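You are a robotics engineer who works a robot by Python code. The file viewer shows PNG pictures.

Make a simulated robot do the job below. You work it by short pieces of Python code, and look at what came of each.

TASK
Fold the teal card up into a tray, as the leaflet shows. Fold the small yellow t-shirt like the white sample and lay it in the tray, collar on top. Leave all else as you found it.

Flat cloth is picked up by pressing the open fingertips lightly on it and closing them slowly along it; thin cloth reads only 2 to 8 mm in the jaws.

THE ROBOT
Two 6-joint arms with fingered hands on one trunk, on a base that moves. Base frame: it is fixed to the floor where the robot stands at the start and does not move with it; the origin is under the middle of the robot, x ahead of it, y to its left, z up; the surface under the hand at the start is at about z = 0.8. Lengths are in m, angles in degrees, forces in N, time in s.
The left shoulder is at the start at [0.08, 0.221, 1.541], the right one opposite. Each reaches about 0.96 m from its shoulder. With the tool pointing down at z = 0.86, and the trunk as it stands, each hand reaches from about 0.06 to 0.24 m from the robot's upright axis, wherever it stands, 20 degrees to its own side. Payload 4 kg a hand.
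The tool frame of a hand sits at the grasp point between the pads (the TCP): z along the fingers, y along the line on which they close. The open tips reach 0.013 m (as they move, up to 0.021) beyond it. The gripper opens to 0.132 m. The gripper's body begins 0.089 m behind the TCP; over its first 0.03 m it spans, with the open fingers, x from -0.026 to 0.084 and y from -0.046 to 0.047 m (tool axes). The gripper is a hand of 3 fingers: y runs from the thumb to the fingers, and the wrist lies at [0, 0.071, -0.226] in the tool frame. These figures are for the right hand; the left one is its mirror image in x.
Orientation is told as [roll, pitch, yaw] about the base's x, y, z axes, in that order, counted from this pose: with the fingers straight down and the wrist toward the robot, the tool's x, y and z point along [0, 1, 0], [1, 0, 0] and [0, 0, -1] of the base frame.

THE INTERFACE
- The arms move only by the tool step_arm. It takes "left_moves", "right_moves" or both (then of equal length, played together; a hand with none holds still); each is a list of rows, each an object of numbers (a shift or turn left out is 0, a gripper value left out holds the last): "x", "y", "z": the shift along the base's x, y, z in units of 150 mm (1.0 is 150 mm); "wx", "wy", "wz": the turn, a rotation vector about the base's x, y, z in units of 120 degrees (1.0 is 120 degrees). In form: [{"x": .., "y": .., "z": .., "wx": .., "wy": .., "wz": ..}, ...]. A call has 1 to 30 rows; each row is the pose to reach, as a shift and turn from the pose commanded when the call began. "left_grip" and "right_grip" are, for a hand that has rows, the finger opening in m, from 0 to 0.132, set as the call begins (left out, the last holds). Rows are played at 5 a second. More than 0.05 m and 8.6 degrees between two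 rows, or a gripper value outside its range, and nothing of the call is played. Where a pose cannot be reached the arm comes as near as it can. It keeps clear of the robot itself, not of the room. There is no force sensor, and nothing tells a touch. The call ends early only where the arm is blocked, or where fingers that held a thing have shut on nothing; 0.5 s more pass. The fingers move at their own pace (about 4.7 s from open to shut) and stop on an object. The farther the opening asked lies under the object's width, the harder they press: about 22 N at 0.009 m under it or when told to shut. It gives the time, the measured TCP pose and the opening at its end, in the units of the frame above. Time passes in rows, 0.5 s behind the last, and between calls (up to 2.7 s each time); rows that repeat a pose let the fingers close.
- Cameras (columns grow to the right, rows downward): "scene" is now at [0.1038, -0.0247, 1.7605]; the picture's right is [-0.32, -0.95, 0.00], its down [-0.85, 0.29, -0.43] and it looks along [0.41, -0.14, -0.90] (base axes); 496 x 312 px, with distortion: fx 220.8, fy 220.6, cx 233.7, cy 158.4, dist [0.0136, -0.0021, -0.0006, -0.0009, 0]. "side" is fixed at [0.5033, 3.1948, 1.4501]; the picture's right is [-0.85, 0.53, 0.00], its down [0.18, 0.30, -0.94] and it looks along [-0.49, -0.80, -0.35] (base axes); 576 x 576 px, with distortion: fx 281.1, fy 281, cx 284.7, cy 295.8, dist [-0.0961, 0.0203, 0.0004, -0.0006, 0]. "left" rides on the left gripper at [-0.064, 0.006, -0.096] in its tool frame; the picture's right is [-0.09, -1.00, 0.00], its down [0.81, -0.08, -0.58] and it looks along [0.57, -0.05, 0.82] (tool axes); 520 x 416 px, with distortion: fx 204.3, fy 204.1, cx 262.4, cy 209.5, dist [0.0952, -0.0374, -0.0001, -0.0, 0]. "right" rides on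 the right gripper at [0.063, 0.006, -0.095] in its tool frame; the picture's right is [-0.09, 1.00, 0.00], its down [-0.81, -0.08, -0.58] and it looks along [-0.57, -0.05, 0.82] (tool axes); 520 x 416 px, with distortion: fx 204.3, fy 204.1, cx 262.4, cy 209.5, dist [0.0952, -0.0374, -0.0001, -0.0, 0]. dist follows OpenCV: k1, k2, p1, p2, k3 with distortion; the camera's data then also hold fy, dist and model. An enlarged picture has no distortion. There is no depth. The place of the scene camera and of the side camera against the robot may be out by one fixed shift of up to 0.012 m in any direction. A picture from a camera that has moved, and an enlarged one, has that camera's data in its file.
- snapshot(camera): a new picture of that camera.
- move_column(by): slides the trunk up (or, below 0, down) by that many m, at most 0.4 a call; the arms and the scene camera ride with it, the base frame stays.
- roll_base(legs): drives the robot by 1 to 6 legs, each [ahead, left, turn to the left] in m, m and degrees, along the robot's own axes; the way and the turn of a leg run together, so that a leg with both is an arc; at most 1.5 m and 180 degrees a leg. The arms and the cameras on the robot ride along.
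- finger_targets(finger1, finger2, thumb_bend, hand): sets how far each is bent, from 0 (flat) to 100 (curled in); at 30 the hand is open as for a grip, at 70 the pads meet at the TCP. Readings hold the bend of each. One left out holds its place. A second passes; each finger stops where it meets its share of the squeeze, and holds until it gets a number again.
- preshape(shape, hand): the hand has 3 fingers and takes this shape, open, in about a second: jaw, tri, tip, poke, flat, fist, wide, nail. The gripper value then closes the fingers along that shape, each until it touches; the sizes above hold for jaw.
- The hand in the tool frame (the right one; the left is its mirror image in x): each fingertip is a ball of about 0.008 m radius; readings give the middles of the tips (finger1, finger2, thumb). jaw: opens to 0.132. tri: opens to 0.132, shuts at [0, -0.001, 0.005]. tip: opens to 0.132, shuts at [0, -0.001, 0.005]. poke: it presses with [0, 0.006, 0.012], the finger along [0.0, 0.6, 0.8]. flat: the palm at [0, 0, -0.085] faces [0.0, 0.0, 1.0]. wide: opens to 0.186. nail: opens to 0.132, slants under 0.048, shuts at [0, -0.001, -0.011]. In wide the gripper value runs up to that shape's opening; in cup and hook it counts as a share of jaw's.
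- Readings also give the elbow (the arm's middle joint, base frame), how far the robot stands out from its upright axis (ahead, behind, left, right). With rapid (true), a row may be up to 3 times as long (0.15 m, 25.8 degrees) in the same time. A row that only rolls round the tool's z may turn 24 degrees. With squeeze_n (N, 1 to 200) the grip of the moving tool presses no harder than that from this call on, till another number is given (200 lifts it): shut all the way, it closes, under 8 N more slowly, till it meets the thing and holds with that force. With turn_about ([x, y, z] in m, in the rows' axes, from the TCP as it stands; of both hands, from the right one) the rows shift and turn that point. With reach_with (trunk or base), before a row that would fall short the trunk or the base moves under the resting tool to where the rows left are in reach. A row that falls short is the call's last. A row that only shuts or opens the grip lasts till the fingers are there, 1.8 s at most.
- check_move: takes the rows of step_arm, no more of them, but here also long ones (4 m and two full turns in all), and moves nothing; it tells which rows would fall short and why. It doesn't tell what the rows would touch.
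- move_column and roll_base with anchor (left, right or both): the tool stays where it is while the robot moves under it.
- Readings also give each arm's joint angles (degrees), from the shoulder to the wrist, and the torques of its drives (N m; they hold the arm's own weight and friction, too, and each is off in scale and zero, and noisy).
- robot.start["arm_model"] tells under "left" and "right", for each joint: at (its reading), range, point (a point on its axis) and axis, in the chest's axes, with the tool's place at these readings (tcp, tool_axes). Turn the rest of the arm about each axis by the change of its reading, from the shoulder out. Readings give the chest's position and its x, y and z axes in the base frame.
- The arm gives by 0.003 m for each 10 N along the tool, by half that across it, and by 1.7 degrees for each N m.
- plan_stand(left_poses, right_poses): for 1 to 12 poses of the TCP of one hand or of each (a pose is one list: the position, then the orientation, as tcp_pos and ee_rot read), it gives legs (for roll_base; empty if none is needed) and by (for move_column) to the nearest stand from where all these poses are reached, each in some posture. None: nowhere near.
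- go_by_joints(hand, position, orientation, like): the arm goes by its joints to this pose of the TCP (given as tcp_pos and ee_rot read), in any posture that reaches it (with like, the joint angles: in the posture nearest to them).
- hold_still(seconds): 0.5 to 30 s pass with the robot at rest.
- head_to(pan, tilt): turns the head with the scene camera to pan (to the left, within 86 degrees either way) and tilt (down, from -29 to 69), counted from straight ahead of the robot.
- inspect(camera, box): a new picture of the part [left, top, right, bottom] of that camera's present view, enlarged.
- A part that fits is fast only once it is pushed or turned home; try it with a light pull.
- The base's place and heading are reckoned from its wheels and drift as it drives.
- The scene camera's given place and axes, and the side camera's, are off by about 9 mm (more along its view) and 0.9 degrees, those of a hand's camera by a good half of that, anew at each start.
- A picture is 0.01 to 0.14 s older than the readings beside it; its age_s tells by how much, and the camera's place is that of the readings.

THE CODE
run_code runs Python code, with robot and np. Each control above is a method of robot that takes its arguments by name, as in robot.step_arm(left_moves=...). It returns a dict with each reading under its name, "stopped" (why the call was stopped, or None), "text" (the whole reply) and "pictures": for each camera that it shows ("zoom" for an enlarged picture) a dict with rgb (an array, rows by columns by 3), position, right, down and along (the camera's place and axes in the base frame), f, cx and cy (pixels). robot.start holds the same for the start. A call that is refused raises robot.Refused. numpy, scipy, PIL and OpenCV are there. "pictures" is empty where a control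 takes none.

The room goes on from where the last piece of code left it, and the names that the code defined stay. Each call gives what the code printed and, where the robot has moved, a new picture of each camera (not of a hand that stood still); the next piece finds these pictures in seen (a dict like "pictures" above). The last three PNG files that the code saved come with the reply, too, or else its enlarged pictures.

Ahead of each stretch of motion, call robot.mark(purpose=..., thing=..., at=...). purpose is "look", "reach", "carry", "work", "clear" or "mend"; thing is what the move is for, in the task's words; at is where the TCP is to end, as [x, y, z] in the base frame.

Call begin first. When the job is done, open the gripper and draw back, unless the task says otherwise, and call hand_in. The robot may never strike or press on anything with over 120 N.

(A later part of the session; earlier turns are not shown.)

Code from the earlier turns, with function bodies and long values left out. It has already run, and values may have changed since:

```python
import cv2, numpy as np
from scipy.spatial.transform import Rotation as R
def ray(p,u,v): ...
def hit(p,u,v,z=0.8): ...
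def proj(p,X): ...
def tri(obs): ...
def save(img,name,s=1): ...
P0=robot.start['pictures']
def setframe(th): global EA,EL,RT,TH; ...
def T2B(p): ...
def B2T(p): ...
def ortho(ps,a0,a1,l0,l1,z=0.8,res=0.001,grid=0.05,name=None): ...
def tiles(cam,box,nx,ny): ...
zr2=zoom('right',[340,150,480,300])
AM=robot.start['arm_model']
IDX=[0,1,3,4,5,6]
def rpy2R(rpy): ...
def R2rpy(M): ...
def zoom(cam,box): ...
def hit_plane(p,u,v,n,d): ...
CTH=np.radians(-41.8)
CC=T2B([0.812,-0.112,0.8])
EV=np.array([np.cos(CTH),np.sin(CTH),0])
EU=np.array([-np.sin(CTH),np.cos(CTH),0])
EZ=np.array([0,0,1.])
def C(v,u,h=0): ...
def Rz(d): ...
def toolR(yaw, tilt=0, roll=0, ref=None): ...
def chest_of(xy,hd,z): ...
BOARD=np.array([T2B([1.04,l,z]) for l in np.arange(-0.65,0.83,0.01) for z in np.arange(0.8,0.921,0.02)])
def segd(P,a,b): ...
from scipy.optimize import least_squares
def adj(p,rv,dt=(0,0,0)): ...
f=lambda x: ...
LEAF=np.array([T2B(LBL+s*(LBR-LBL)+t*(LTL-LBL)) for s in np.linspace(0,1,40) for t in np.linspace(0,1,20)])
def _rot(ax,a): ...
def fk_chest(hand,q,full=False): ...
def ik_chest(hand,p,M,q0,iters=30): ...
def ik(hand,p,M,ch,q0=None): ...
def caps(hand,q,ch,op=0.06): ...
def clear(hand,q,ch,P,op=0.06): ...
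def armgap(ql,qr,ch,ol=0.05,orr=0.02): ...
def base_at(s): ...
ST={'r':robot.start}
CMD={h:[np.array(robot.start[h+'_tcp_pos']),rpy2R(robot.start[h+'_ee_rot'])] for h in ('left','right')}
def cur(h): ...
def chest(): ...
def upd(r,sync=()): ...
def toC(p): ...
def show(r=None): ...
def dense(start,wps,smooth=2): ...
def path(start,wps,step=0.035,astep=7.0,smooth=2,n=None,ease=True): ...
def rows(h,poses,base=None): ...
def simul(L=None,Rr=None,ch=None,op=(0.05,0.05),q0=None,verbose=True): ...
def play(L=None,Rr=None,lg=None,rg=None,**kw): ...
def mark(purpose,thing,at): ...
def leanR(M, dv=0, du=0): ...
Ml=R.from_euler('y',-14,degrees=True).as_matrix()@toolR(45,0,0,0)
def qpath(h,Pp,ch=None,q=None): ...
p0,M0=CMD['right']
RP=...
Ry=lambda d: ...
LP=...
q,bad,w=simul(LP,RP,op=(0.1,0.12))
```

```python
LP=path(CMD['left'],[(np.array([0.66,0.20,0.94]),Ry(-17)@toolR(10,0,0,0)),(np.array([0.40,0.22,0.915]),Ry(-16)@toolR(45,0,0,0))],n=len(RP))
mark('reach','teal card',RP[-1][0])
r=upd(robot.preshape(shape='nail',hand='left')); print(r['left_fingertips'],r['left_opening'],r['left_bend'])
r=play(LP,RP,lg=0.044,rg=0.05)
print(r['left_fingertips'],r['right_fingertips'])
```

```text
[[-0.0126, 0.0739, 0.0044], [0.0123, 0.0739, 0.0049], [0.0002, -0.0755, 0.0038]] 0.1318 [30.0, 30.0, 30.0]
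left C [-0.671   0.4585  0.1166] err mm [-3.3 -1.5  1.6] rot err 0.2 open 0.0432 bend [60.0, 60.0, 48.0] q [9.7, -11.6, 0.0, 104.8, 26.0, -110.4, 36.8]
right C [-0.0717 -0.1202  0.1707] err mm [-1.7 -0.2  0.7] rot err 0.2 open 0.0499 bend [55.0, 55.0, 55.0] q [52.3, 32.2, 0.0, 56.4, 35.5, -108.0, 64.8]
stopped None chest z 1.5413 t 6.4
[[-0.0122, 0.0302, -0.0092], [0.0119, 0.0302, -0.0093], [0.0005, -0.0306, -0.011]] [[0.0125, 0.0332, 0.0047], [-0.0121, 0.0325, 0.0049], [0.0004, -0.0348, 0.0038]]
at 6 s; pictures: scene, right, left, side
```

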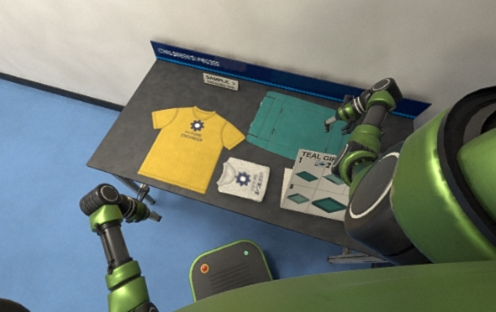

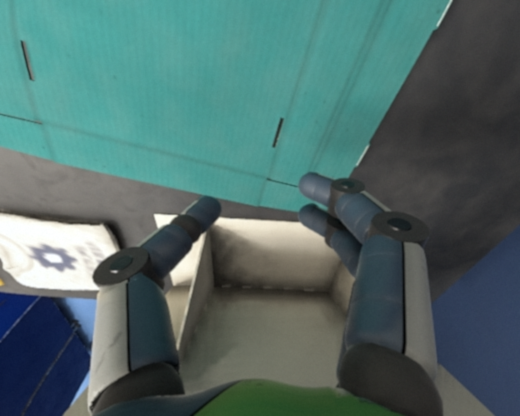

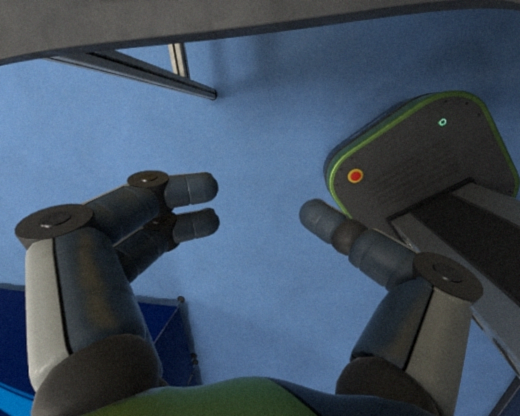

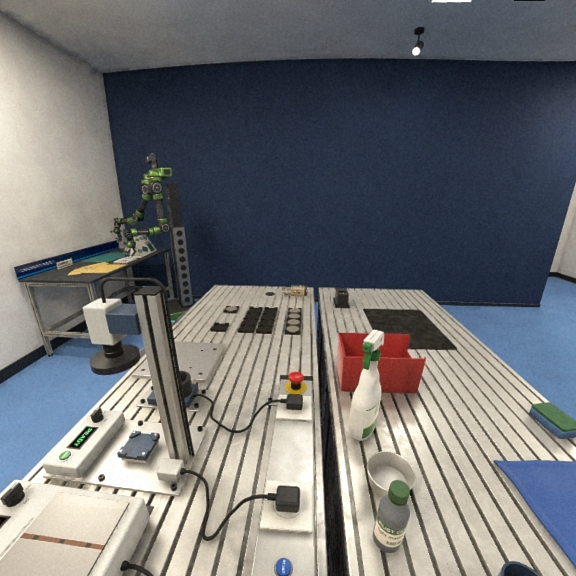

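```python
P1=dict(seen)
z=zoom('scene',[276,150,356,222]); save(z['rgb'],'a.png',2.4)
zl=zoom('left',[130,155,240,255]); save(zl['rgb'],'b.png',2)
zt=zoom('left',[285,185,375,265]); save(zt['rgb'],'c.png',2)
TR1=tiles('right',[0,0,520,260],3,2)
TS1=tiles('scene',[80,40,430,260],3,3)
print({k:v for k,v in zl.items() if k!='rgb'})
```

```text
{'position': array([0.4187, 0.1808, 1.0212]), 'right': array([-0.6128, -0.7709, -0.1742]), 'down': array([-0.7638,  0.5211,  0.3809]), 'along': array([-0.2029,  0.3665, -0.908 ]), 'f': 857.5, 'cx': 575.8, 'cy': 227.2, 'age_s': 0.04}
at 6 s; pictures: a.png, b.png, c.png
```

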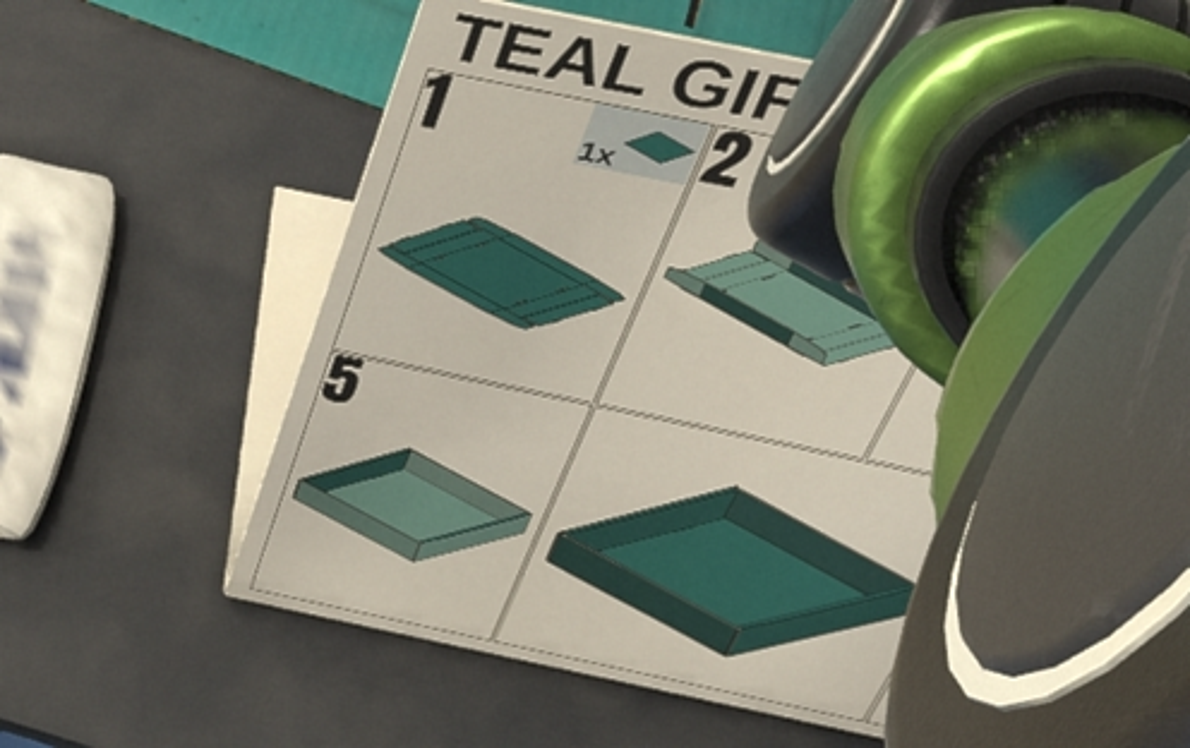

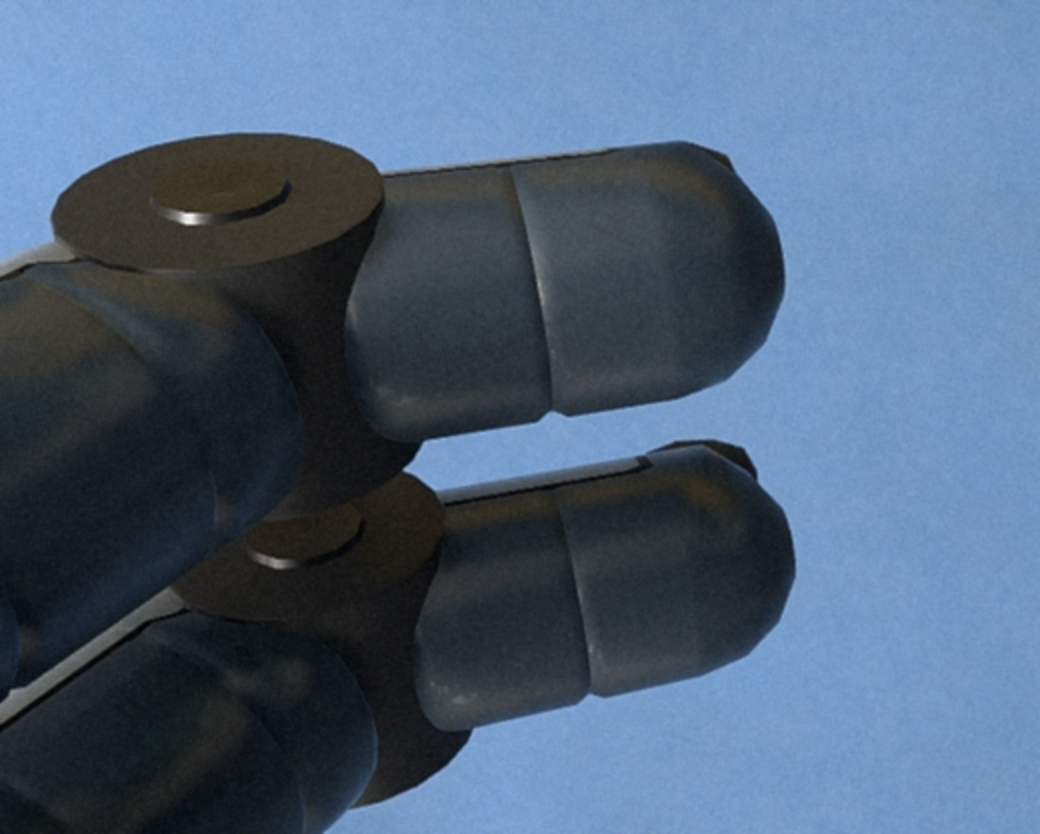

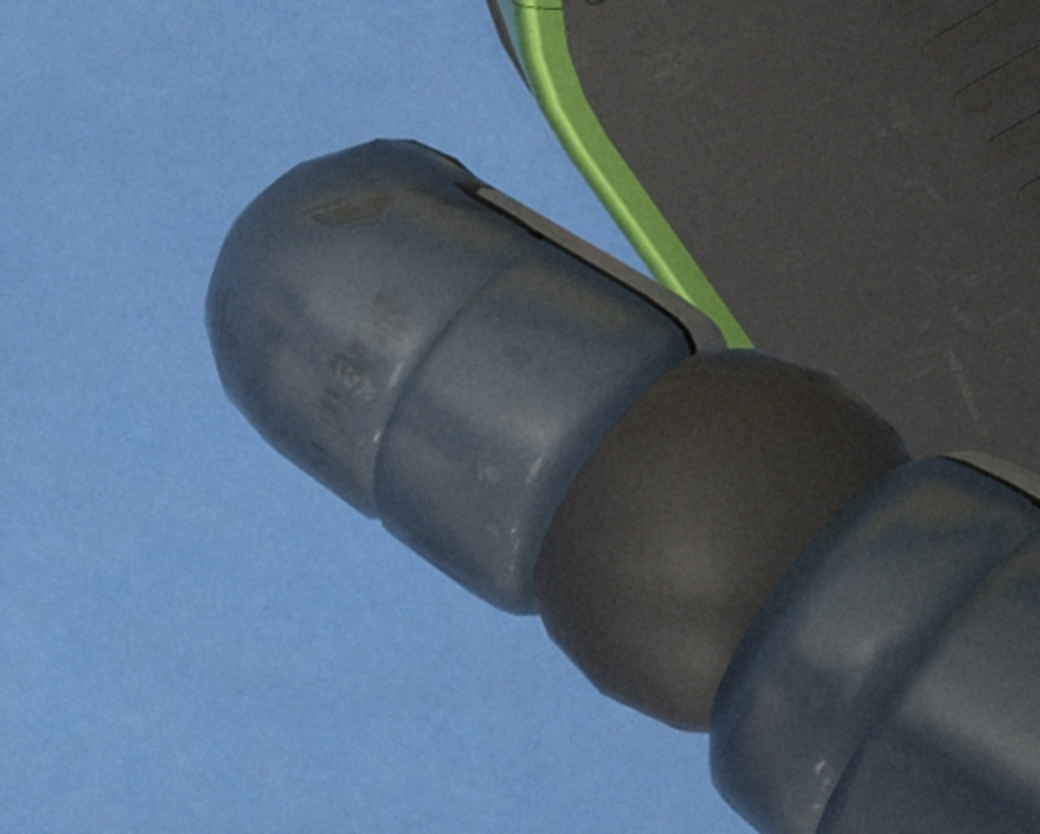

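```python
def to_tool(p,h,pose=None):
    t,M=pose or cur(h); q=dict(p)
    q['position']=M.T@(np.array(p['position'])-t)
    for k in ['right','down','along']: q[k]=M.T@np.array(p[k])
    return q
zlt=to_tool(zl,'left'); ztt=to_tool(zt,'left'); full=to_tool(P1['left'],'left')
print(zlt['position'])
print('tips proj',proj(zlt,r['left_fingertips'][:2])*2,proj(ztt,r['left_fingertips'][2])*2)
print('DIP1',hit_plane(zlt,220/2,190/2,[1,0,0],-0.0225),'DIP2',hit_plane(zlt,305/2,535/2,[1,0,0],0.0015))
print('PIP1',hit_plane(full,53,220,[1,0,0],-0.0245),'thumb PIP',hit_plane(full,449,273,[1,0,0],-0.013),'thumb DIP',hit_plane(ztt,720/2,540/2,[1,0,0],0))
print('nail2',[hit_plane(zlt,u/2,v/2,[1,0,0],x) for u,v,x in [(745,448,0.009),(745,448,0.012),(675,442,0.007)]])
print('tip ball edge',hit_plane(zlt,785/2,270/2,[1,0,0],-0.012))
o=ortho(TR1,0.55,1.05,-0.45,0.15,res=0.0005,grid=0.05,name='a.png')
zz=zoom('side',[105,205,145,245]); save(zz['rgb'],'b.png',1.5)
zz=zoom('scene',[80,175,175,235]); save(zz['rgb'],'c.png',2)
```

```text
[-0.0637  0.0067 -0.0946]
tips proj [[659.1278 299.6262]
 [685.0589 620.7616]] [[449.4889 399.6054]]
DIP1 [-0.0225  0.0481 -0.0194] DIP2 [ 0.0015  0.0499 -0.016 ]
PIP1 [-0.0245  0.0575 -0.0505] thumb PIP [-0.013  -0.0584 -0.0496] thumb DIP [ 0.     -0.0409 -0.0208]
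nail2 [array([0.009 , 0.0292, 0.0064]), array([0.012 , 0.0302, 0.0106]), array([0.007 , 0.0335, 0.0037])]
tip ball edge [-0.012   0.0239 -0.0043]
at 6 s; pictures: a.png, b.png, c.png
```

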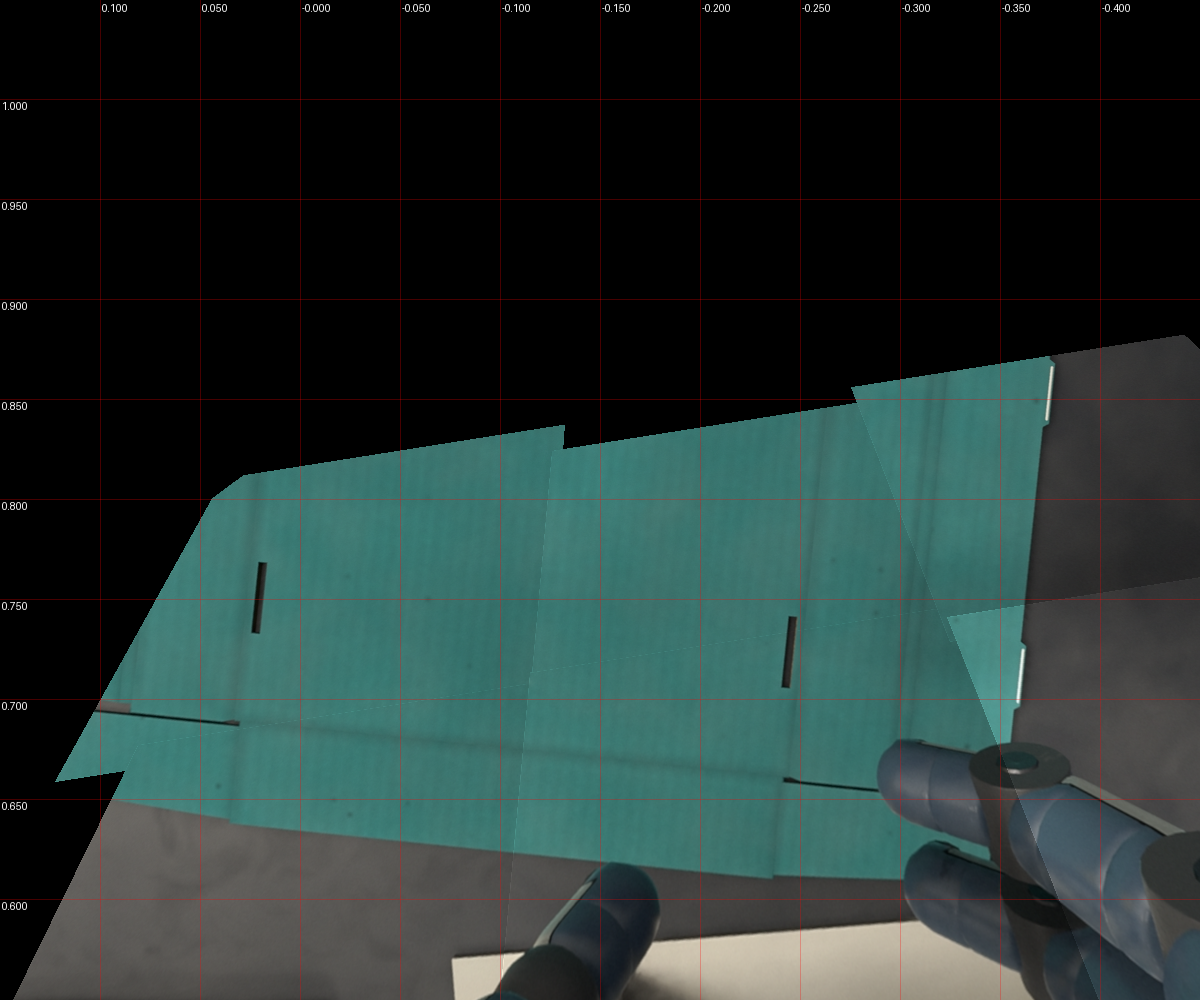

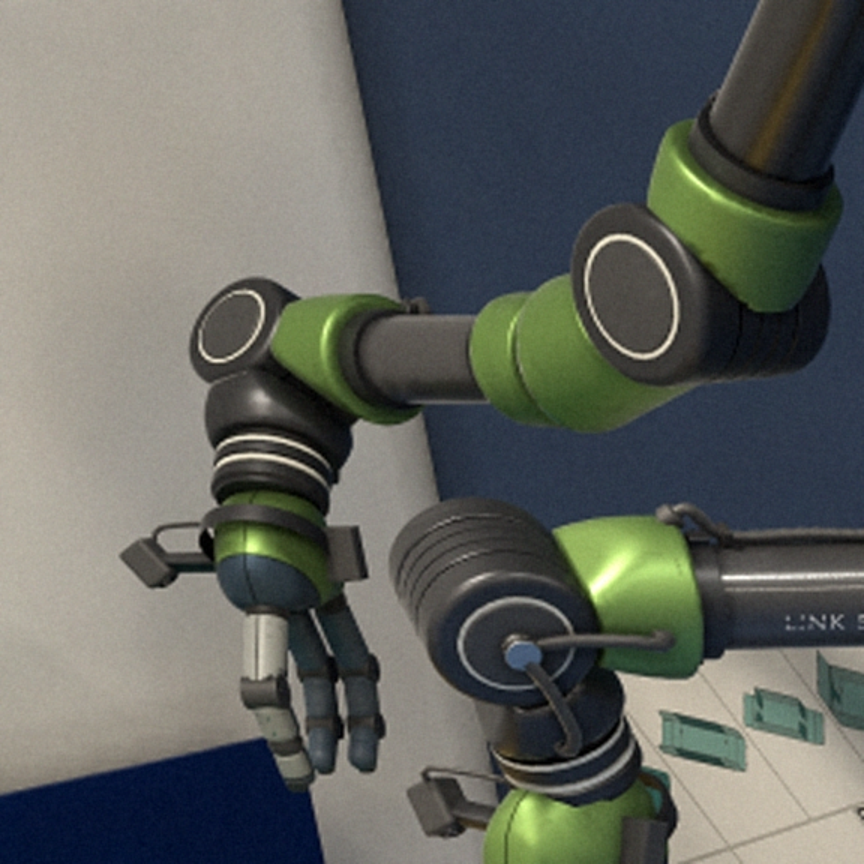

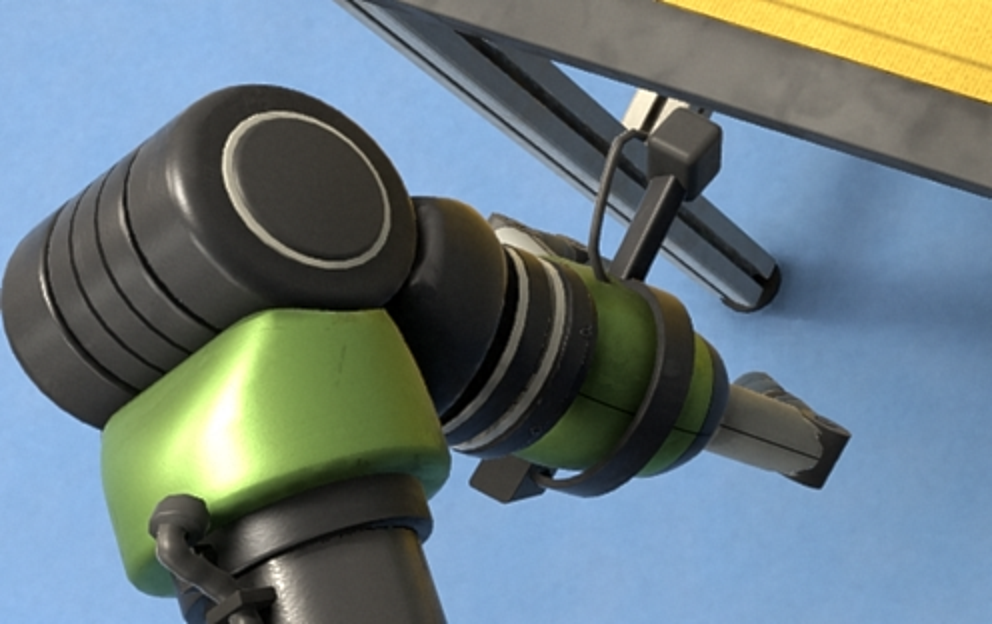

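```python
Lc=P1['left']
for zb in [0.18,0.22,0.26]:
    print(zb,[hit(Lc,u,v,zb).round(3) for u,v in [(390,220),(472,178),(333,172),(455,93)]])
# column's front left edge is a vertical line: triangulate by two pixels
o1,r1=ray(Lc,390,220); o2,r2=ray(Lc,470,178)
print('table edge',[B2T(hit(Lc,u,v,0.8)).round(3) for u,v in [(30,60),(250,38),(480,2)]])
z=zoom('left',[360,130,520,400]); save(z['rgb'],'a.png',1.5)
```

```text
0.18 [array([-0.099,  0.117,  0.18 ]), array([-0.091, -0.159,  0.18 ]), array([0.197, 0.188, 0.18 ]), array([ 0.195, -0.217,  0.18 ])]
0.22 [array([-0.075,  0.12 ,  0.22 ]), array([-0.067, -0.143,  0.22 ]), array([0.207, 0.188, 0.22 ]), array([ 0.206, -0.198,  0.22 ])]
0.26 [array([-0.05 ,  0.123,  0.26 ]), array([-0.042, -0.127,  0.26 ]), array([0.218, 0.188, 0.26 ]), array([ 0.217, -0.179,  0.26 ])]
table edge [array([0.302, 0.675, 0.8  ]), array([0.3  , 0.439, 0.8  ]), array([0.305, 0.271, 0.8  ])]
at 6 s; pictures: a.png
```

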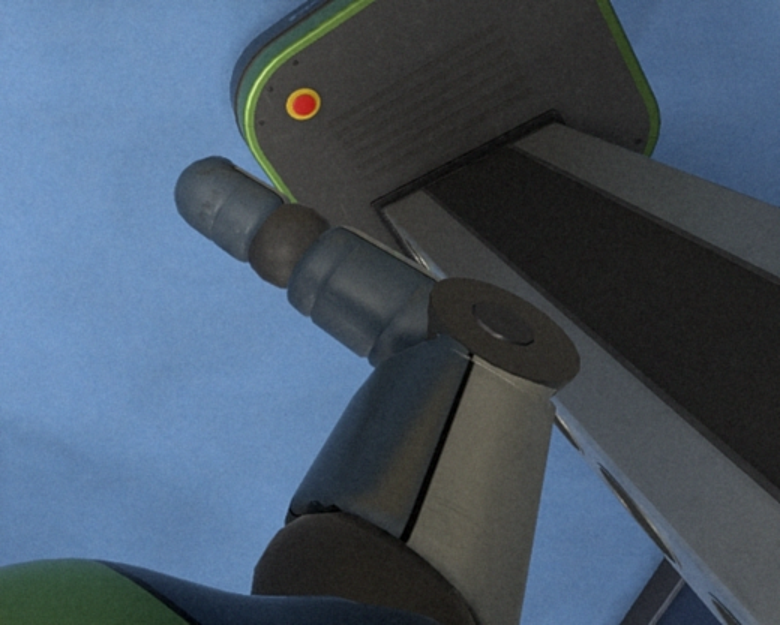

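```python
STAND=T2B([0.266,-0.06,0])[:2]; HD=-53
def arc_leg(xy,hd):
    x0,y0,h0=ST['r']['robot x, y, heading']; d=(Rz(-h0)@np.r_[np.array(xy)-[x0,y0],0])[:2]; th=np.radians(hd-h0)
    if abs(th)<1e-3: return [float(d[0]),float(d[1]),float(hd-h0)]
    V=np.array([[np.sin(th),-(1-np.cos(th))],[1-np.cos(th),np.sin(th)]])/th
    b=np.linalg.solve(V,d); return [float(b[0]),float(b[1]),float(hd-h0)]
leg=arc_leg(STAND,HD); print(leg)
mark('reach','teal card',C(-0.094,0.116,0.12))
r=upd(robot.roll_base(legs=[leg],anchor='right'),sync=('left','right')); print(r['text']); show(); print(STAND)
```

```text
[0.2645993514934996, -0.10736196803619488, -53.0]
clock: 14.5
left_tcp_pos: [0.6031, -0.3986, 0.9163]
left_ee_rot: [-11.4, -11.1, -7.5]
left_opening: 0.0432
left_shape: nail
left_bend: [60.0, 60.0, 48.0]
left_fingertips: [[-0.0122, 0.0302, -0.0092], [0.0119, 0.0302, -0.0093], [0.0005, -0.0306, -0.011]]
left_joint angles: [9.7, -11.6, 0.0, 104.9, 26.0, -110.3, 36.8]
left_joint torques: [1.11, 5.02, 0.35, 6.09, 0.76, -0.02, -0.19]
left_elbow: [0.387, -0.118, 1.166]
right_tcp_pos: [0.4597, -0.6167, 0.9713]
right_ee_rot: [-0.1, -0.2, -112.5]
right_opening: 0.0499
right_shape: jaw
right_bend: [55.0, 55.0, 55.0]
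right_fingertips: [[0.0125, 0.0332, 0.0047], [-0.0121, 0.0325, 0.0049], [0.0004, -0.0348, 0.0038]]
right_joint angles: [-17.4, 12.6, 0.0, 86.1, 40.2, -105.5, 85.0]
right_joint torques: [0.5, 13.71, -0.29, 6.87, 0.52, 0.01, -0.15]
right_elbow: [0.155, -0.477, 1.184]
trunk travel left (down, up): [-0.794, 0.046]
robot x, y, heading: [0.1927, -0.2164, -53.7]
stands out: [0.58, 0.29, 0.33, 0.31]
chest position: [0.1912, -0.2128, 1.5413]
chest axes: [[0.5924, -0.8056, -0.0015], [0.8056, 0.5924, -0.0005], [0.0013, -0.0009, 1.0]]
head pan, tilt: [-18.7, 64.3]
left C [-0.1039  0.1342  0.1163] err mm [0. 0. 0.] rot err 0.0 open 0.0432 bend [60.0, 60.0, 48.0] q [9.7, -11.6, 0.0, 104.9, 26.0, -110.3, 36.8]
right C [-0.0654 -0.124   0.1713] err mm [0. 0. 0.] rot err 0.0 open 0.0499 bend [55.0, 55.0, 55.0] q [-17.4, 12.6, 0.0, 86.1, 40.2, -105.5, 85.0]
stopped None chest z 1.5413 t 14.5
[ 0.1799 -0.2049]
at 14 s; pictures: scene, right, left, side
```

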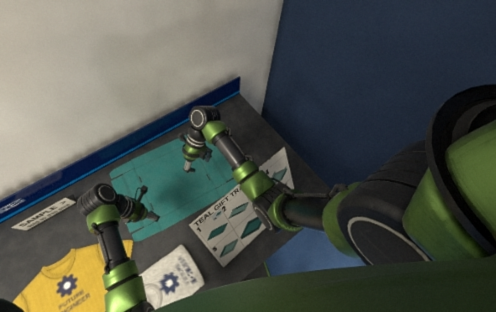

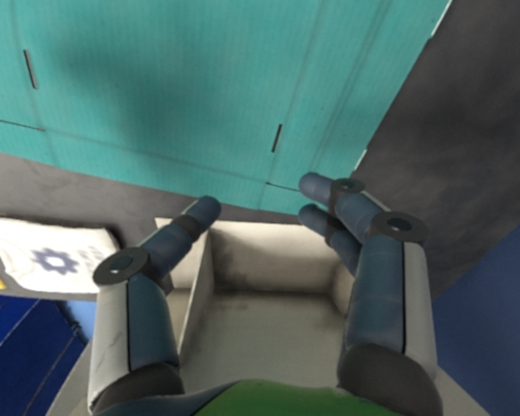

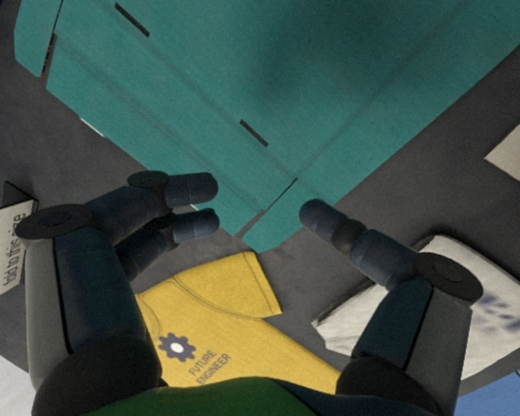

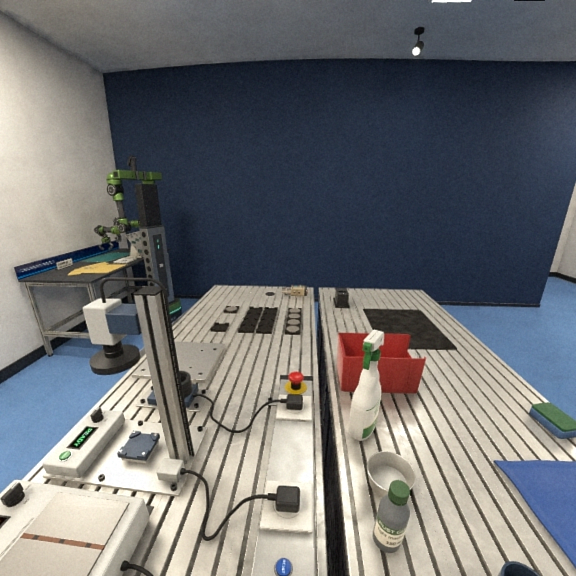

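```python
P2=dict(seen); POSE2={h:cur(h) for h in ('left','right')}
TL2=tiles('left',[0,0,520,270],3,2); TR2=tiles('right',[0,0,520,260],3,2)
def orthoC(ps,v0,v1,u0,u1,h=0.002,res=0.0005,grid=0.05,name=None,gain=1.0):
    global RT
    if isinstance(ps,dict): ps=[ps]
    keep=RT; RT=np.stack([EV,EU,EZ],1)
    qs=[]
    for p in ps:
        q=dict(p); q['position']=np.array(p['position'])-CC
        if gain!=1: q['rgb']=np.clip(p['rgb']*gain,0,255).astype(np.uint8)
        qs.append(q)
    try: return ortho(qs,v0,v1,u0,u1,z=h,res=res,grid=grid,name=name)
    finally: RT=keep
o=orthoC(TL2,-0.22,0.22,-0.05,0.3,res=0.0004,name='a.png',gain=1.5)
o=orthoC(TR2,-0.24,0.1,-0.3,0.25,res=0.0005,name='b.png')
z=zoom('scene',[70,150,180,240]); save(z['rgb'],'c.png',2)
```

```text
at 14 s; pictures: a.png, b.png, c.png
```

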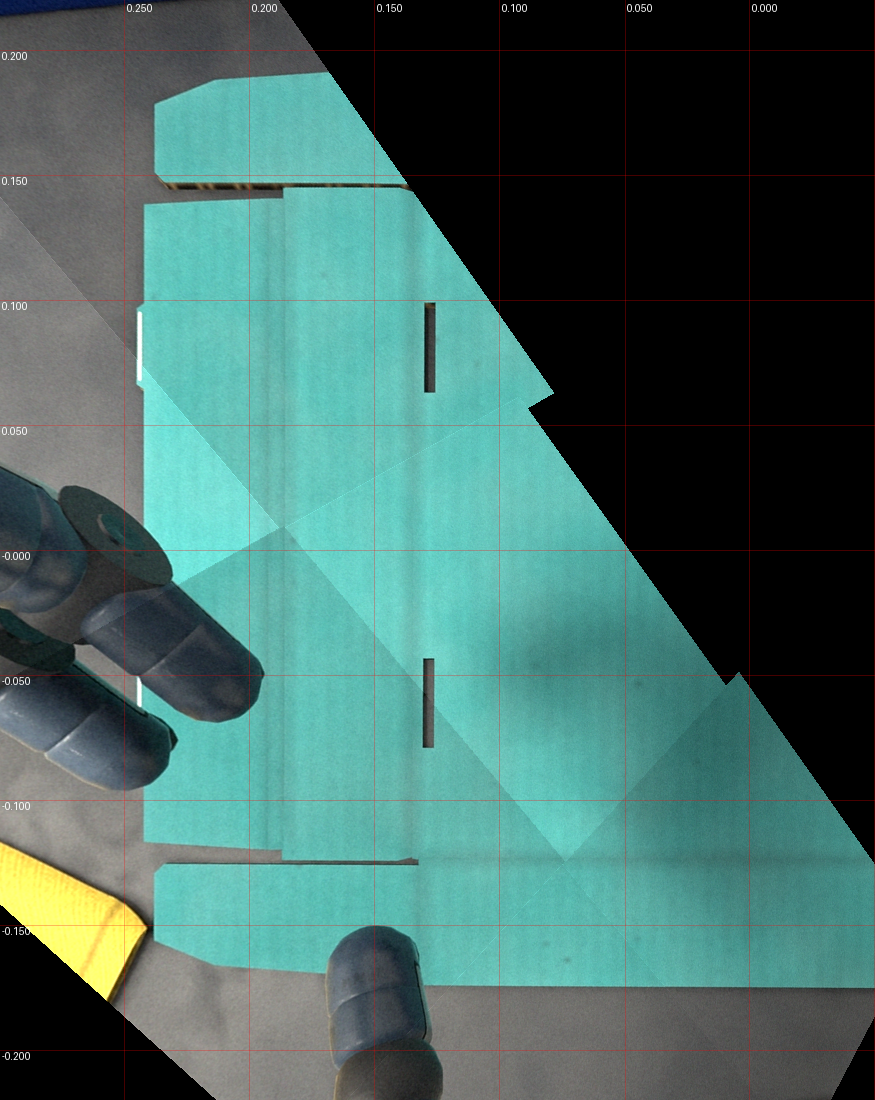

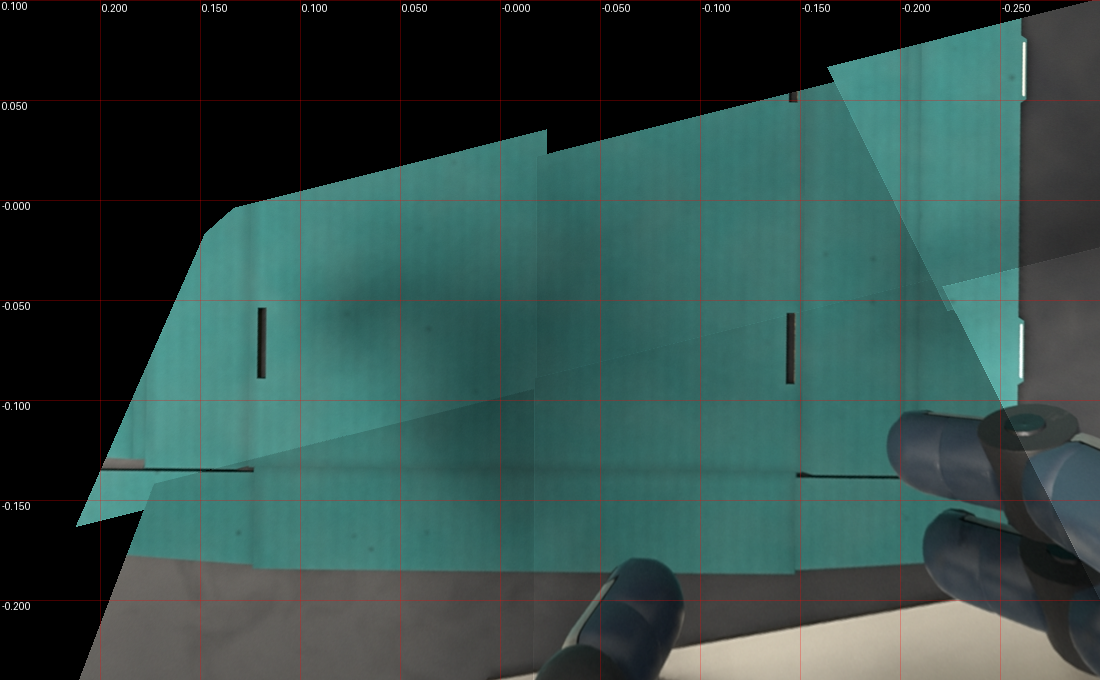

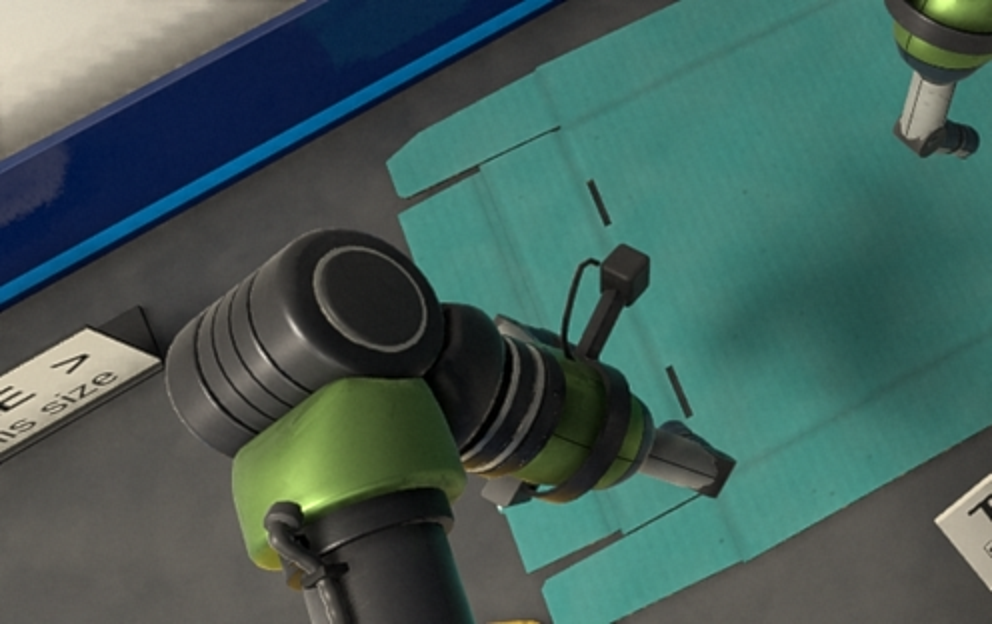

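```python
def tool_pose_of(p,h):
    # tool pose from the told camera pose (told mount is constant)
    Rc=np.stack([p['right'],p['down'],p['along']],1); u,_,vt=np.linalg.svd(Rc); return np.array(p['position']),u@vt
CAL={'left':np.zeros(6),'right':np.zeros(6),'scene':np.zeros(6)}
def cal(p,h,x=None):
    x=CAL[h] if x is None else x; o,Rc=tool_pose_of(p,h); q=dict(p)
    Rn=Rc@R.from_rotvec(x[:3]).as_matrix(); q['position']=o+Rc@x[3:]; q['right'],q['down'],q['along']=Rn.T; return q
# feature = (sign v, index of v dim, sign u, index of u dim)
DIM0=dict(sv1=0.053,sv2=0.089,su=0.132,cv=0.1355,cu=0.136,wv=0.185,fv=0.127,fu=0.246); DK=list(DIM0)
OBS=[]
def add(cam,p,grp,X,feat):
    o,Rc=tool_pose_of(p,cam); d=Rc.T@(X-o); OBS.append((cam,o,Rc,d/np.linalg.norm(d),grp,feat))
F=lambda sv,kv,su,ku:(sv,kv,su,ku)
oc=lambda x,y,v1,u1,res,h=0.002:C(v1-y*res,u1-x*res,h)
ot=lambda x,y,a1,l1,res:T2B([a1-y*res,l1-x*res,0.8])
for (x,y),f in [((430,303),F(1,'sv2',1,'su')),((430,392.5),F(1,'sv1',1,'su')),((428.5,658.5),F(-1,'sv1',1,'su')),((428.5,747.5),F(-1,'sv2',1,'su')),((418,864.5),F(-1,'cv',1,'cu')),((144,841.5),F(-1,'fv',1,'fu')),((144.5,204.5),F(1,'fv',1,'fu'))]:
    add('left',P2['left'],1,oc(x,y,0.22,0.3,0.0004),f)
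for (x,y),f in [((262,308),F(-1,'sv1',1,'su')),((261.5,378),F(-1,'sv2',1,'su')),((791,313),F(-1,'sv1',-1,'su')),((790,383.5),F(-1,'sv2',-1,'su')),((793,102.5),F(1,'sv1',-1,'su')),((253.5,471.5),F(-1,'cv',1,'cu')),((796,477.5),F(-1,'cv',-1,'cu')),((253,568.5),F(-1,'wv',1,'cu')),((795,574),F(-1,'wv',-1,'cu'))]:
    add('right',P2['right'],1,oc(x,y,0.1,0.25,0.0005),f)
for (x,y),f in [((263,563),F(-1,'sv1',1,'su')),((256,633),F(-1,'sv2',1,'su')),((793,617),F(-1,'sv1',-1,'su')),((785.5,687.5),F(-1,'sv2',-1,'su')),((239,725.5),F(-1,'cv',1,'cu')),((783.5,782),F(-1,'cv',-1,'cu'))]:
    add('right',P1['right'],0,ot(x,y,1.05,0.15,0.0005),f)
for (x,y),f in [((641.5,324),F(1,'sv2',-1,'su')),((606.5,674),F(-1,'sv2',-1,'su')),((604,768.5),F(-1,'cv',-1,'cu')),((658,232),F(1,'cv',-1,'cu')),((824,773),F(-1,'fv',-1,'fu')),((594,863.5),F(-1,'wv',-1,'cu')),((667,134.5),F(1,'wv',-1,'cu'))]:
    add('right',P0['right'],0,ot(x,y,1.05,0.05,0.0005),f)
CC0=CC.copy(); CTH0=CTH
def bundle(ng=2,zprior=(0.802,0.01),extra=None):
    def unpack(x): return {'left':x[0:6],'right':x[6:12]},x[12],dict(zip(DK,x[13:13+len(DK)])),x[13+len(DK):].reshape(ng,3)
    def res(x):
        cl,zt,D,G=unpack(x); o=[]
        for cam,oo,Rc,d,g,(sv,kv,su,ku) in OBS:
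            th=CTH0+G[g,2]; ev=np.array([np.cos(th),np.sin(th),0]); eu=np.array([-np.sin(th),np.cos(th),0])
            X=np.r_[CC0[:2]+G[g,:2],zt]+sv*D[kv]*ev+su*D[ku]*eu
            c=cl[cam]; Rn=Rc@R.from_rotvec(c[:3]).as_matrix(); w=X-(oo+Rc@c[3:])
            o+=list(np.cross(Rn@d,w)/0.0005)
        for h in cl: o+=list(cl[h][:3]/np.radians(0.35))+list(cl[h][3:]/0.003)
        o.append((zt-zprior[0])/zprior[1])
        if extra: o+=extra(cl)
        return np.array(o)
    x0=np.r_[np.zeros(12),0.802,[DIM0[k] for k in DK],np.zeros(3*ng)]
    s=least_squares(res,x0,x_scale=0.001); cl,zt,D,G=unpack(s.x); sd=np.sqrt(np.diag(np.linalg.inv(s.jac.T@s.jac)))
    print('rms',np.sqrt(np.mean(s.fun[:3*len(OBS)]**2))*0.5,'mm  z',round(zt,4),'+-',sd[12].round(4),{k:round(v,4) for k,v in D.items()})
    for h in cl: print(h,np.degrees(cl[h][:3]).round(2),(cl[h][3:]*1000).round(1))
    for g in range(ng): print('grp',g,'dv,du',(np.array([G[g,:2]@EV[:2],G[g,:2]@EU[:2]])*1000).round(1),'deg',np.degrees(G[g,2]).round(2),'sd',sd[13+len(DK)+3*g:16+len(DK)+3*g].round(4))
    return cl,zt,D,G
cl,zt,D,G=bundle()
zr=zoom('right',[165,160,365,260]); save(zr['rgb'],'a.png',2)
print(proj(to_tool(zr,'right'),ST['r']['right_fingertips'])*2, zr['f'])
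```

```text
rms 0.12695111835064535 mm  z 0.7959 +- 0.0029 {'sv1': np.float64(0.0542), 'sv2': np.float64(0.0903), 'su': np.float64(0.136), 'cv': np.float64(0.1383), 'cu': np.float64(0.1395), 'wv': np.float64(0.1879), 'fv': np.float64(0.1296), 'fu': np.float64(0.2522)}
left [-0.11  0.22  0.23] [ 4.5 -1.2 -0.2]
right [ 0.18  0.09 -0.1 ] [ 2.4 -6.1 -6.3]
grp 0 dv,du [ 6.3 -5.6] deg 0.15 sd [0.0021 0.001  0.0042]
grp 1 dv,du [  6.9 -11.1] deg -0.43 sd [0.0021 0.001  0.0041]
[[824.0203 233.6963]
 [801.0275 429.9098]
 [191.5679 389.6136]] 541.9
at 14 s; pictures: a.png
```

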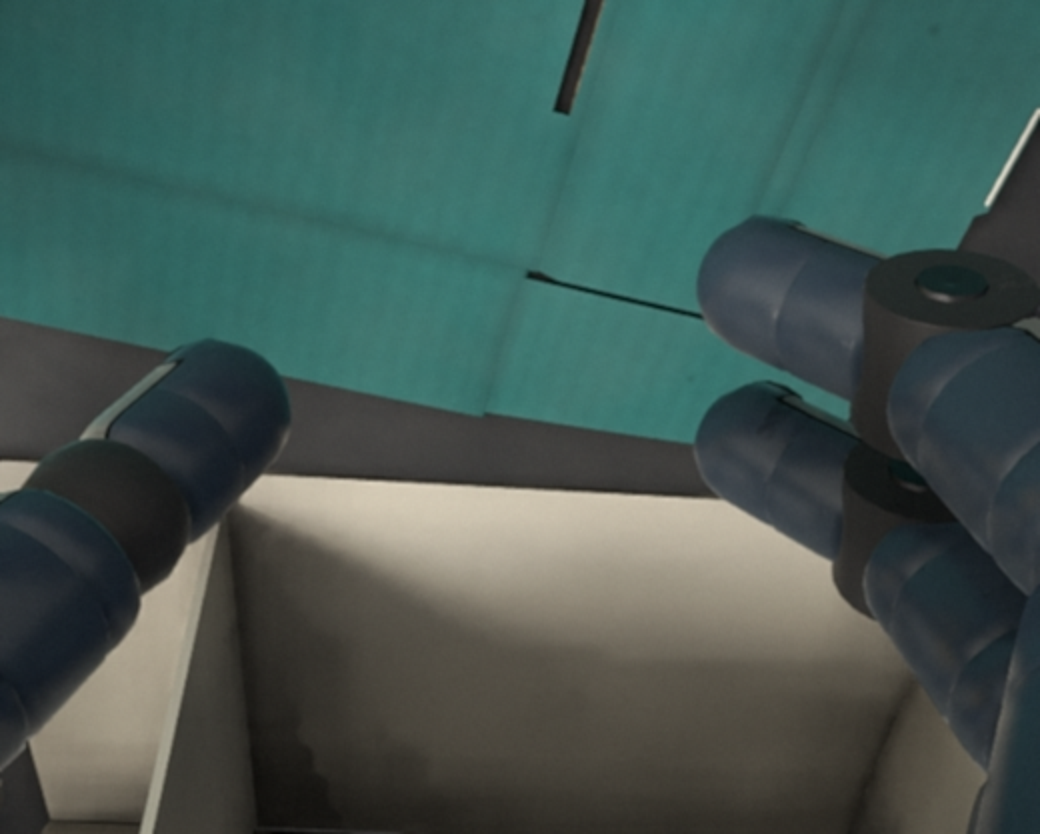

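```python
SIL=[]
def addsil(cam,p,pose,tip,pts,kind):
    o,Rc=tool_pose_of(p,cam); X=pose[0]+pose[1]@np.array(tip)
    for u,v in pts:
        _,d=ray(p,u/2,v/2); SIL.append((cam,Rc.T@d,Rc.T@(X-o),kind))
ft=ST['r']['right_fingertips']; pr=cur('right')
addsil('right',zr,pr,ft[0],[(698,285),(708,250),(735,222),(715,330)],0); addsil('right',zr,pr,ft[1],[(695,452),(703,415),(735,388),(712,490)],0); addsil('right',zr,pr,ft[2],[(212,339),(255,352),(284,385),(290,412),(280,445)],1)
p00=(np.array(robot.start['right_tcp_pos']),rpy2R(robot.start['right_ee_rot'])); ft0=robot.start['right_fingertips']
addsil('right',zr2,p00,[0.012,0.074,0.005],[(306,165),(318,125),(355,93),(400,84)],0); addsil('right',zr2,p00,ft0[1],[(267,340),(280,303),(320,277)],0)
I=(np.zeros(3),np.eye(3)); fl=ST['r']['left_fingertips']
addsil('left',zlt,I,fl[0],[(785,270),(770,215),(765,345),(730,380),(700,147)],0); addsil('left',zlt,I,fl[1],[(795,560),(780,505),(778,625),(740,660)],0); addsil('left',ztt,I,fl[2],[(205,305),(235,215),(300,163),(380,139),(225,395)],1)
def bundle(ng=2,zprior=(0.802,0.01),RAD=(0.0078,0.0083),verbose=False):
    nd=len(DK)
    def unpack(x): return {'left':x[0:6],'right':x[6:12]},x[12],dict(zip(DK,x[13:13+nd])),x[13+nd:-2].reshape(ng,3),x[-2:]
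    def res(x):
        cl,zt,D,G,rad=unpack(x); o=[]; Rr_={h:R.from_rotvec(cl[h][:3]).as_matrix() for h in cl}
        for cam,oo,Rc,d,g,(sv,kv,su,ku) in OBS:
            th=CTH0+G[g,2]; ev=np.array([np.cos(th),np.sin(th),0]); eu=np.array([-np.sin(th),np.cos(th),0])
            X=np.r_[CC0[:2]+G[g,:2],zt]+sv*D[kv]*ev+su*D[ku]*eu
            c=cl[cam]; o+=list(np.cross(Rc@Rr_[cam]@d,X-(oo+Rc@c[3:]))/0.0005)
        for cam,d,X,k in SIL: o.append((np.linalg.norm(np.cross(Rr_[cam]@d,X-cl[cam][3:]))-rad[k])/0.0005)
        for h in cl: o+=list(cl[h][:3]/np.radians(0.4))+list(cl[h][3:]/np.array([0.004,0.004,0.008]))
        o.append((zt-zprior[0])/zprior[1]); o+=list((rad-RAD)/0.001)
        return np.array(o)
    x0=np.r_[np.zeros(12),0.802,[DIM0[k] for k in DK],np.zeros(3*ng),RAD]
    s=least_squares(res,x0,x_scale=0.001); cl,zt,D,G,rad=unpack(s.x); sd=np.sqrt(np.diag(np.linalg.inv(s.jac.T@s.jac))); n=3*len(OBS)
    print('rms %.2f sil %.2f mm'%(np.sqrt(np.mean(s.fun[:n]**2))*0.5,np.sqrt(np.mean(s.fun[n:n+len(SIL)]**2))*0.5),'z',round(zt,4),'+-',sd[12].round(4),{k:round(float(v),4) for k,v in D.items()},rad)
    for h in cl: print(h,np.degrees(cl[h][:3]).round(2),(cl[h][3:]*1000).round(1))
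    for g in range(ng): print('grp',g,'dv,du',(np.array([G[g,:2]@EV[:2],G[g,:2]@EU[:2]])*1000).round(1),'deg',np.degrees(G[g,2]).round(2),'sd',sd[13+nd+3*g:16+nd+3*g].round(4))
    return cl,zt,D,G
cl,zt_,D,G=bundle()
```

```text
rms 0.13 sil 0.33 mm z 0.8025 +- 0.0009 {'sv1': 0.0546, 'sv2': 0.0911, 'su': 0.1372, 'cv': 0.1396, 'cu': 0.1408, 'wv': 0.1897, 'fv': 0.1308, 'fu': 0.2546} [0.0076 0.0096]
left [-0.26 -0.03  0.27] [ 1.7  2.6 -6.8]
right [ 0.1  -0.01 -0.07] [  2.3  -2.5 -14.4]
grp 0 dv,du [ 7.8 -4. ] deg 0.07 sd [0.0006 0.0005 0.0022]
grp 1 dv,du [ 8.4 -9.5] deg -0.52 sd [0.0005 0.0005 0.0021]
at 14 s; pictures: none, as the robot has not moved
```

```python
CAL['left'],CAL['right']=cl['left'],cl['right']
def setcard(cc,th):
    global CC,CTH,EV,EU
    CC=np.array([cc[0],cc[1],0.8]); CTH=th; EV=np.array([np.cos(th),np.sin(th),0]); EU=np.array([-np.sin(th),np.cos(th),0])
setcard(CC0[:2]+G[1,:2],CTH0+G[1,2])
# leaflet and board, by the corrected right camera
pr=cal(zr,'right'); print('foot edge T',[B2T(hit(pr,u/2,v/2,0.803)).round(3) for u,v in [(260,476),(700,495)]])
prr=cal(P2['right'],'right'); print('foot corners',[B2T(hit(prr,u,v,0.803)).round(3) for u,v in [(155,219),(366,228)]])
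pl=cal(P2['left'],'left'); print('foot L',B2T(hit(pl,484,158,0.803)).round(3),'board',[B2T(hit(cal(TL2[0],'left'),*proj(TL2[0],CC0+0.214*np.array([np.cos(CTH0),np.sin(CTH0),0])+0.3*np.array([-np.sin(CTH0),np.cos(CTH0),0])+[0,0,0.002])[0],0.8)).round(3)])
print('card T',B2T(CC),'far edge',B2T(C(0.19,0.14)),B2T(C(0.19,-0.14)),'near',B2T(C(-0.19,0.14)),B2T(C(-0.19,-0.14)))
def chz(z): c,Rc=chest(); return (np.array([c[0],c[1],z]),Rc)
Ltests=[('near',C(-0.17,0.08,0.004),toolR(15,-8)),('near2',C(-0.09,0.08,0.03),toolR(15,-8)),('far150',C(0.17,0.09,0.004),toolR(150,-8)),('far165',C(0.17,0.09,0.004),toolR(165,-8)),('far135',C(0.17,0.09,0.004),toolR(135,-8)),('farear',C(0.16,0.2,0.03),toolR(120,0)),('end',C(0,0.235,0.004),toolR(90,8))]
for zc in [1.541,1.52,1.50,1.48,1.46]:
    ch=chz(zc); s=''
    for n,p,M in Ltests:
        q,ok=ik('left',p,M,ch); s+=' %s(%d,%d,%d)'%(n,q[3],q[5],q[6]) if ok else ' %s--'%n
    print(zc,s)
    best=[]
    for v in [0,0.03,0.06]:
      for u in [-0.05,-0.08]:
        for yaw in [-90,-70,-50]:
            q,ok=ik('right',C(v,u,0.015),toolR(yaw),ch)
            if ok: best.append((clear('right',q,ch,LEAF)[0],v,u,yaw,int(q[3])))
    print('    ',sorted(best)[::-1][:5])
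```

```text
foot edge T [array([ 0.583, -0.173,  0.803]), array([ 0.595, -0.315,  0.803])]
foot corners [array([ 0.574, -0.076,  0.803]), array([ 0.605, -0.429,  0.803])]
foot L [ 0.577 -0.075  0.803] board [array([1.065, 0.169, 0.8  ])]
card T [ 0.8194 -0.1223  0.8   ] far edge [ 1.0236 -0.004   0.8   ] [ 0.9928 -0.2823  0.8   ] near [0.6459 0.0378 0.8   ] [ 0.6151 -0.2405  0.8   ]
1.541  near(81,-100,35) near2(74,-105,32) far150-- far165-- far135-- farear-- end(47,-85,60)
     [(0.08, 0, -0.08, -90, 16)]
1.52  near(86,-104,36) near2(79,-109,33) far150-- far165-- far135-- farear-- end(55,-88,64)
     [(0.043, 0, -0.05, -90, 32), (0.034, 0, -0.08, -90, 35)]
1.5  near(90,-107,38) near2(83,-112,35) far150-- far165-- far135-- farear(33,-58,93) end(61,-92,67)
     [(0.074, 0.03, -0.05, -90, 20), (0.059, 0.03, -0.08, -90, 26), (0.059, 0, -0.05, -70, 26), (0.048, 0, -0.08, -70, 30), (0.018, 0, -0.05, -90, 41)]
1.48  near(94,-110,39) near2-- far150-- far165-- far135-- farear(41,-62,98) end(66,-94,70)
     [(0.092, 0, -0.05, -50, 14), (0.066, 0, -0.08, -50, 25), (0.039, 0.03, -0.05, -90, 35), (0.031, 0, -0.05, -70, 37), (0.03, 0.03, -0.08, -90, 38)]
1.46  near(98,-113,40) near2-- far150(32,-41,150) far165-- far135(28,-44,128) farear(48,-66,101) end(71,-97,72)
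     [(0.074, 0.06, -0.05, -90, 22), (0.06, 0.06, -0.08, -90, 28), (0.059, 0.03, -0.05, -70, 28), (0.048, 0.03, -0.08, -70, 32), (0.046, 0, -0.05, -50, 33)]
at 14 s; pictures: none, as the robot has not moved
```

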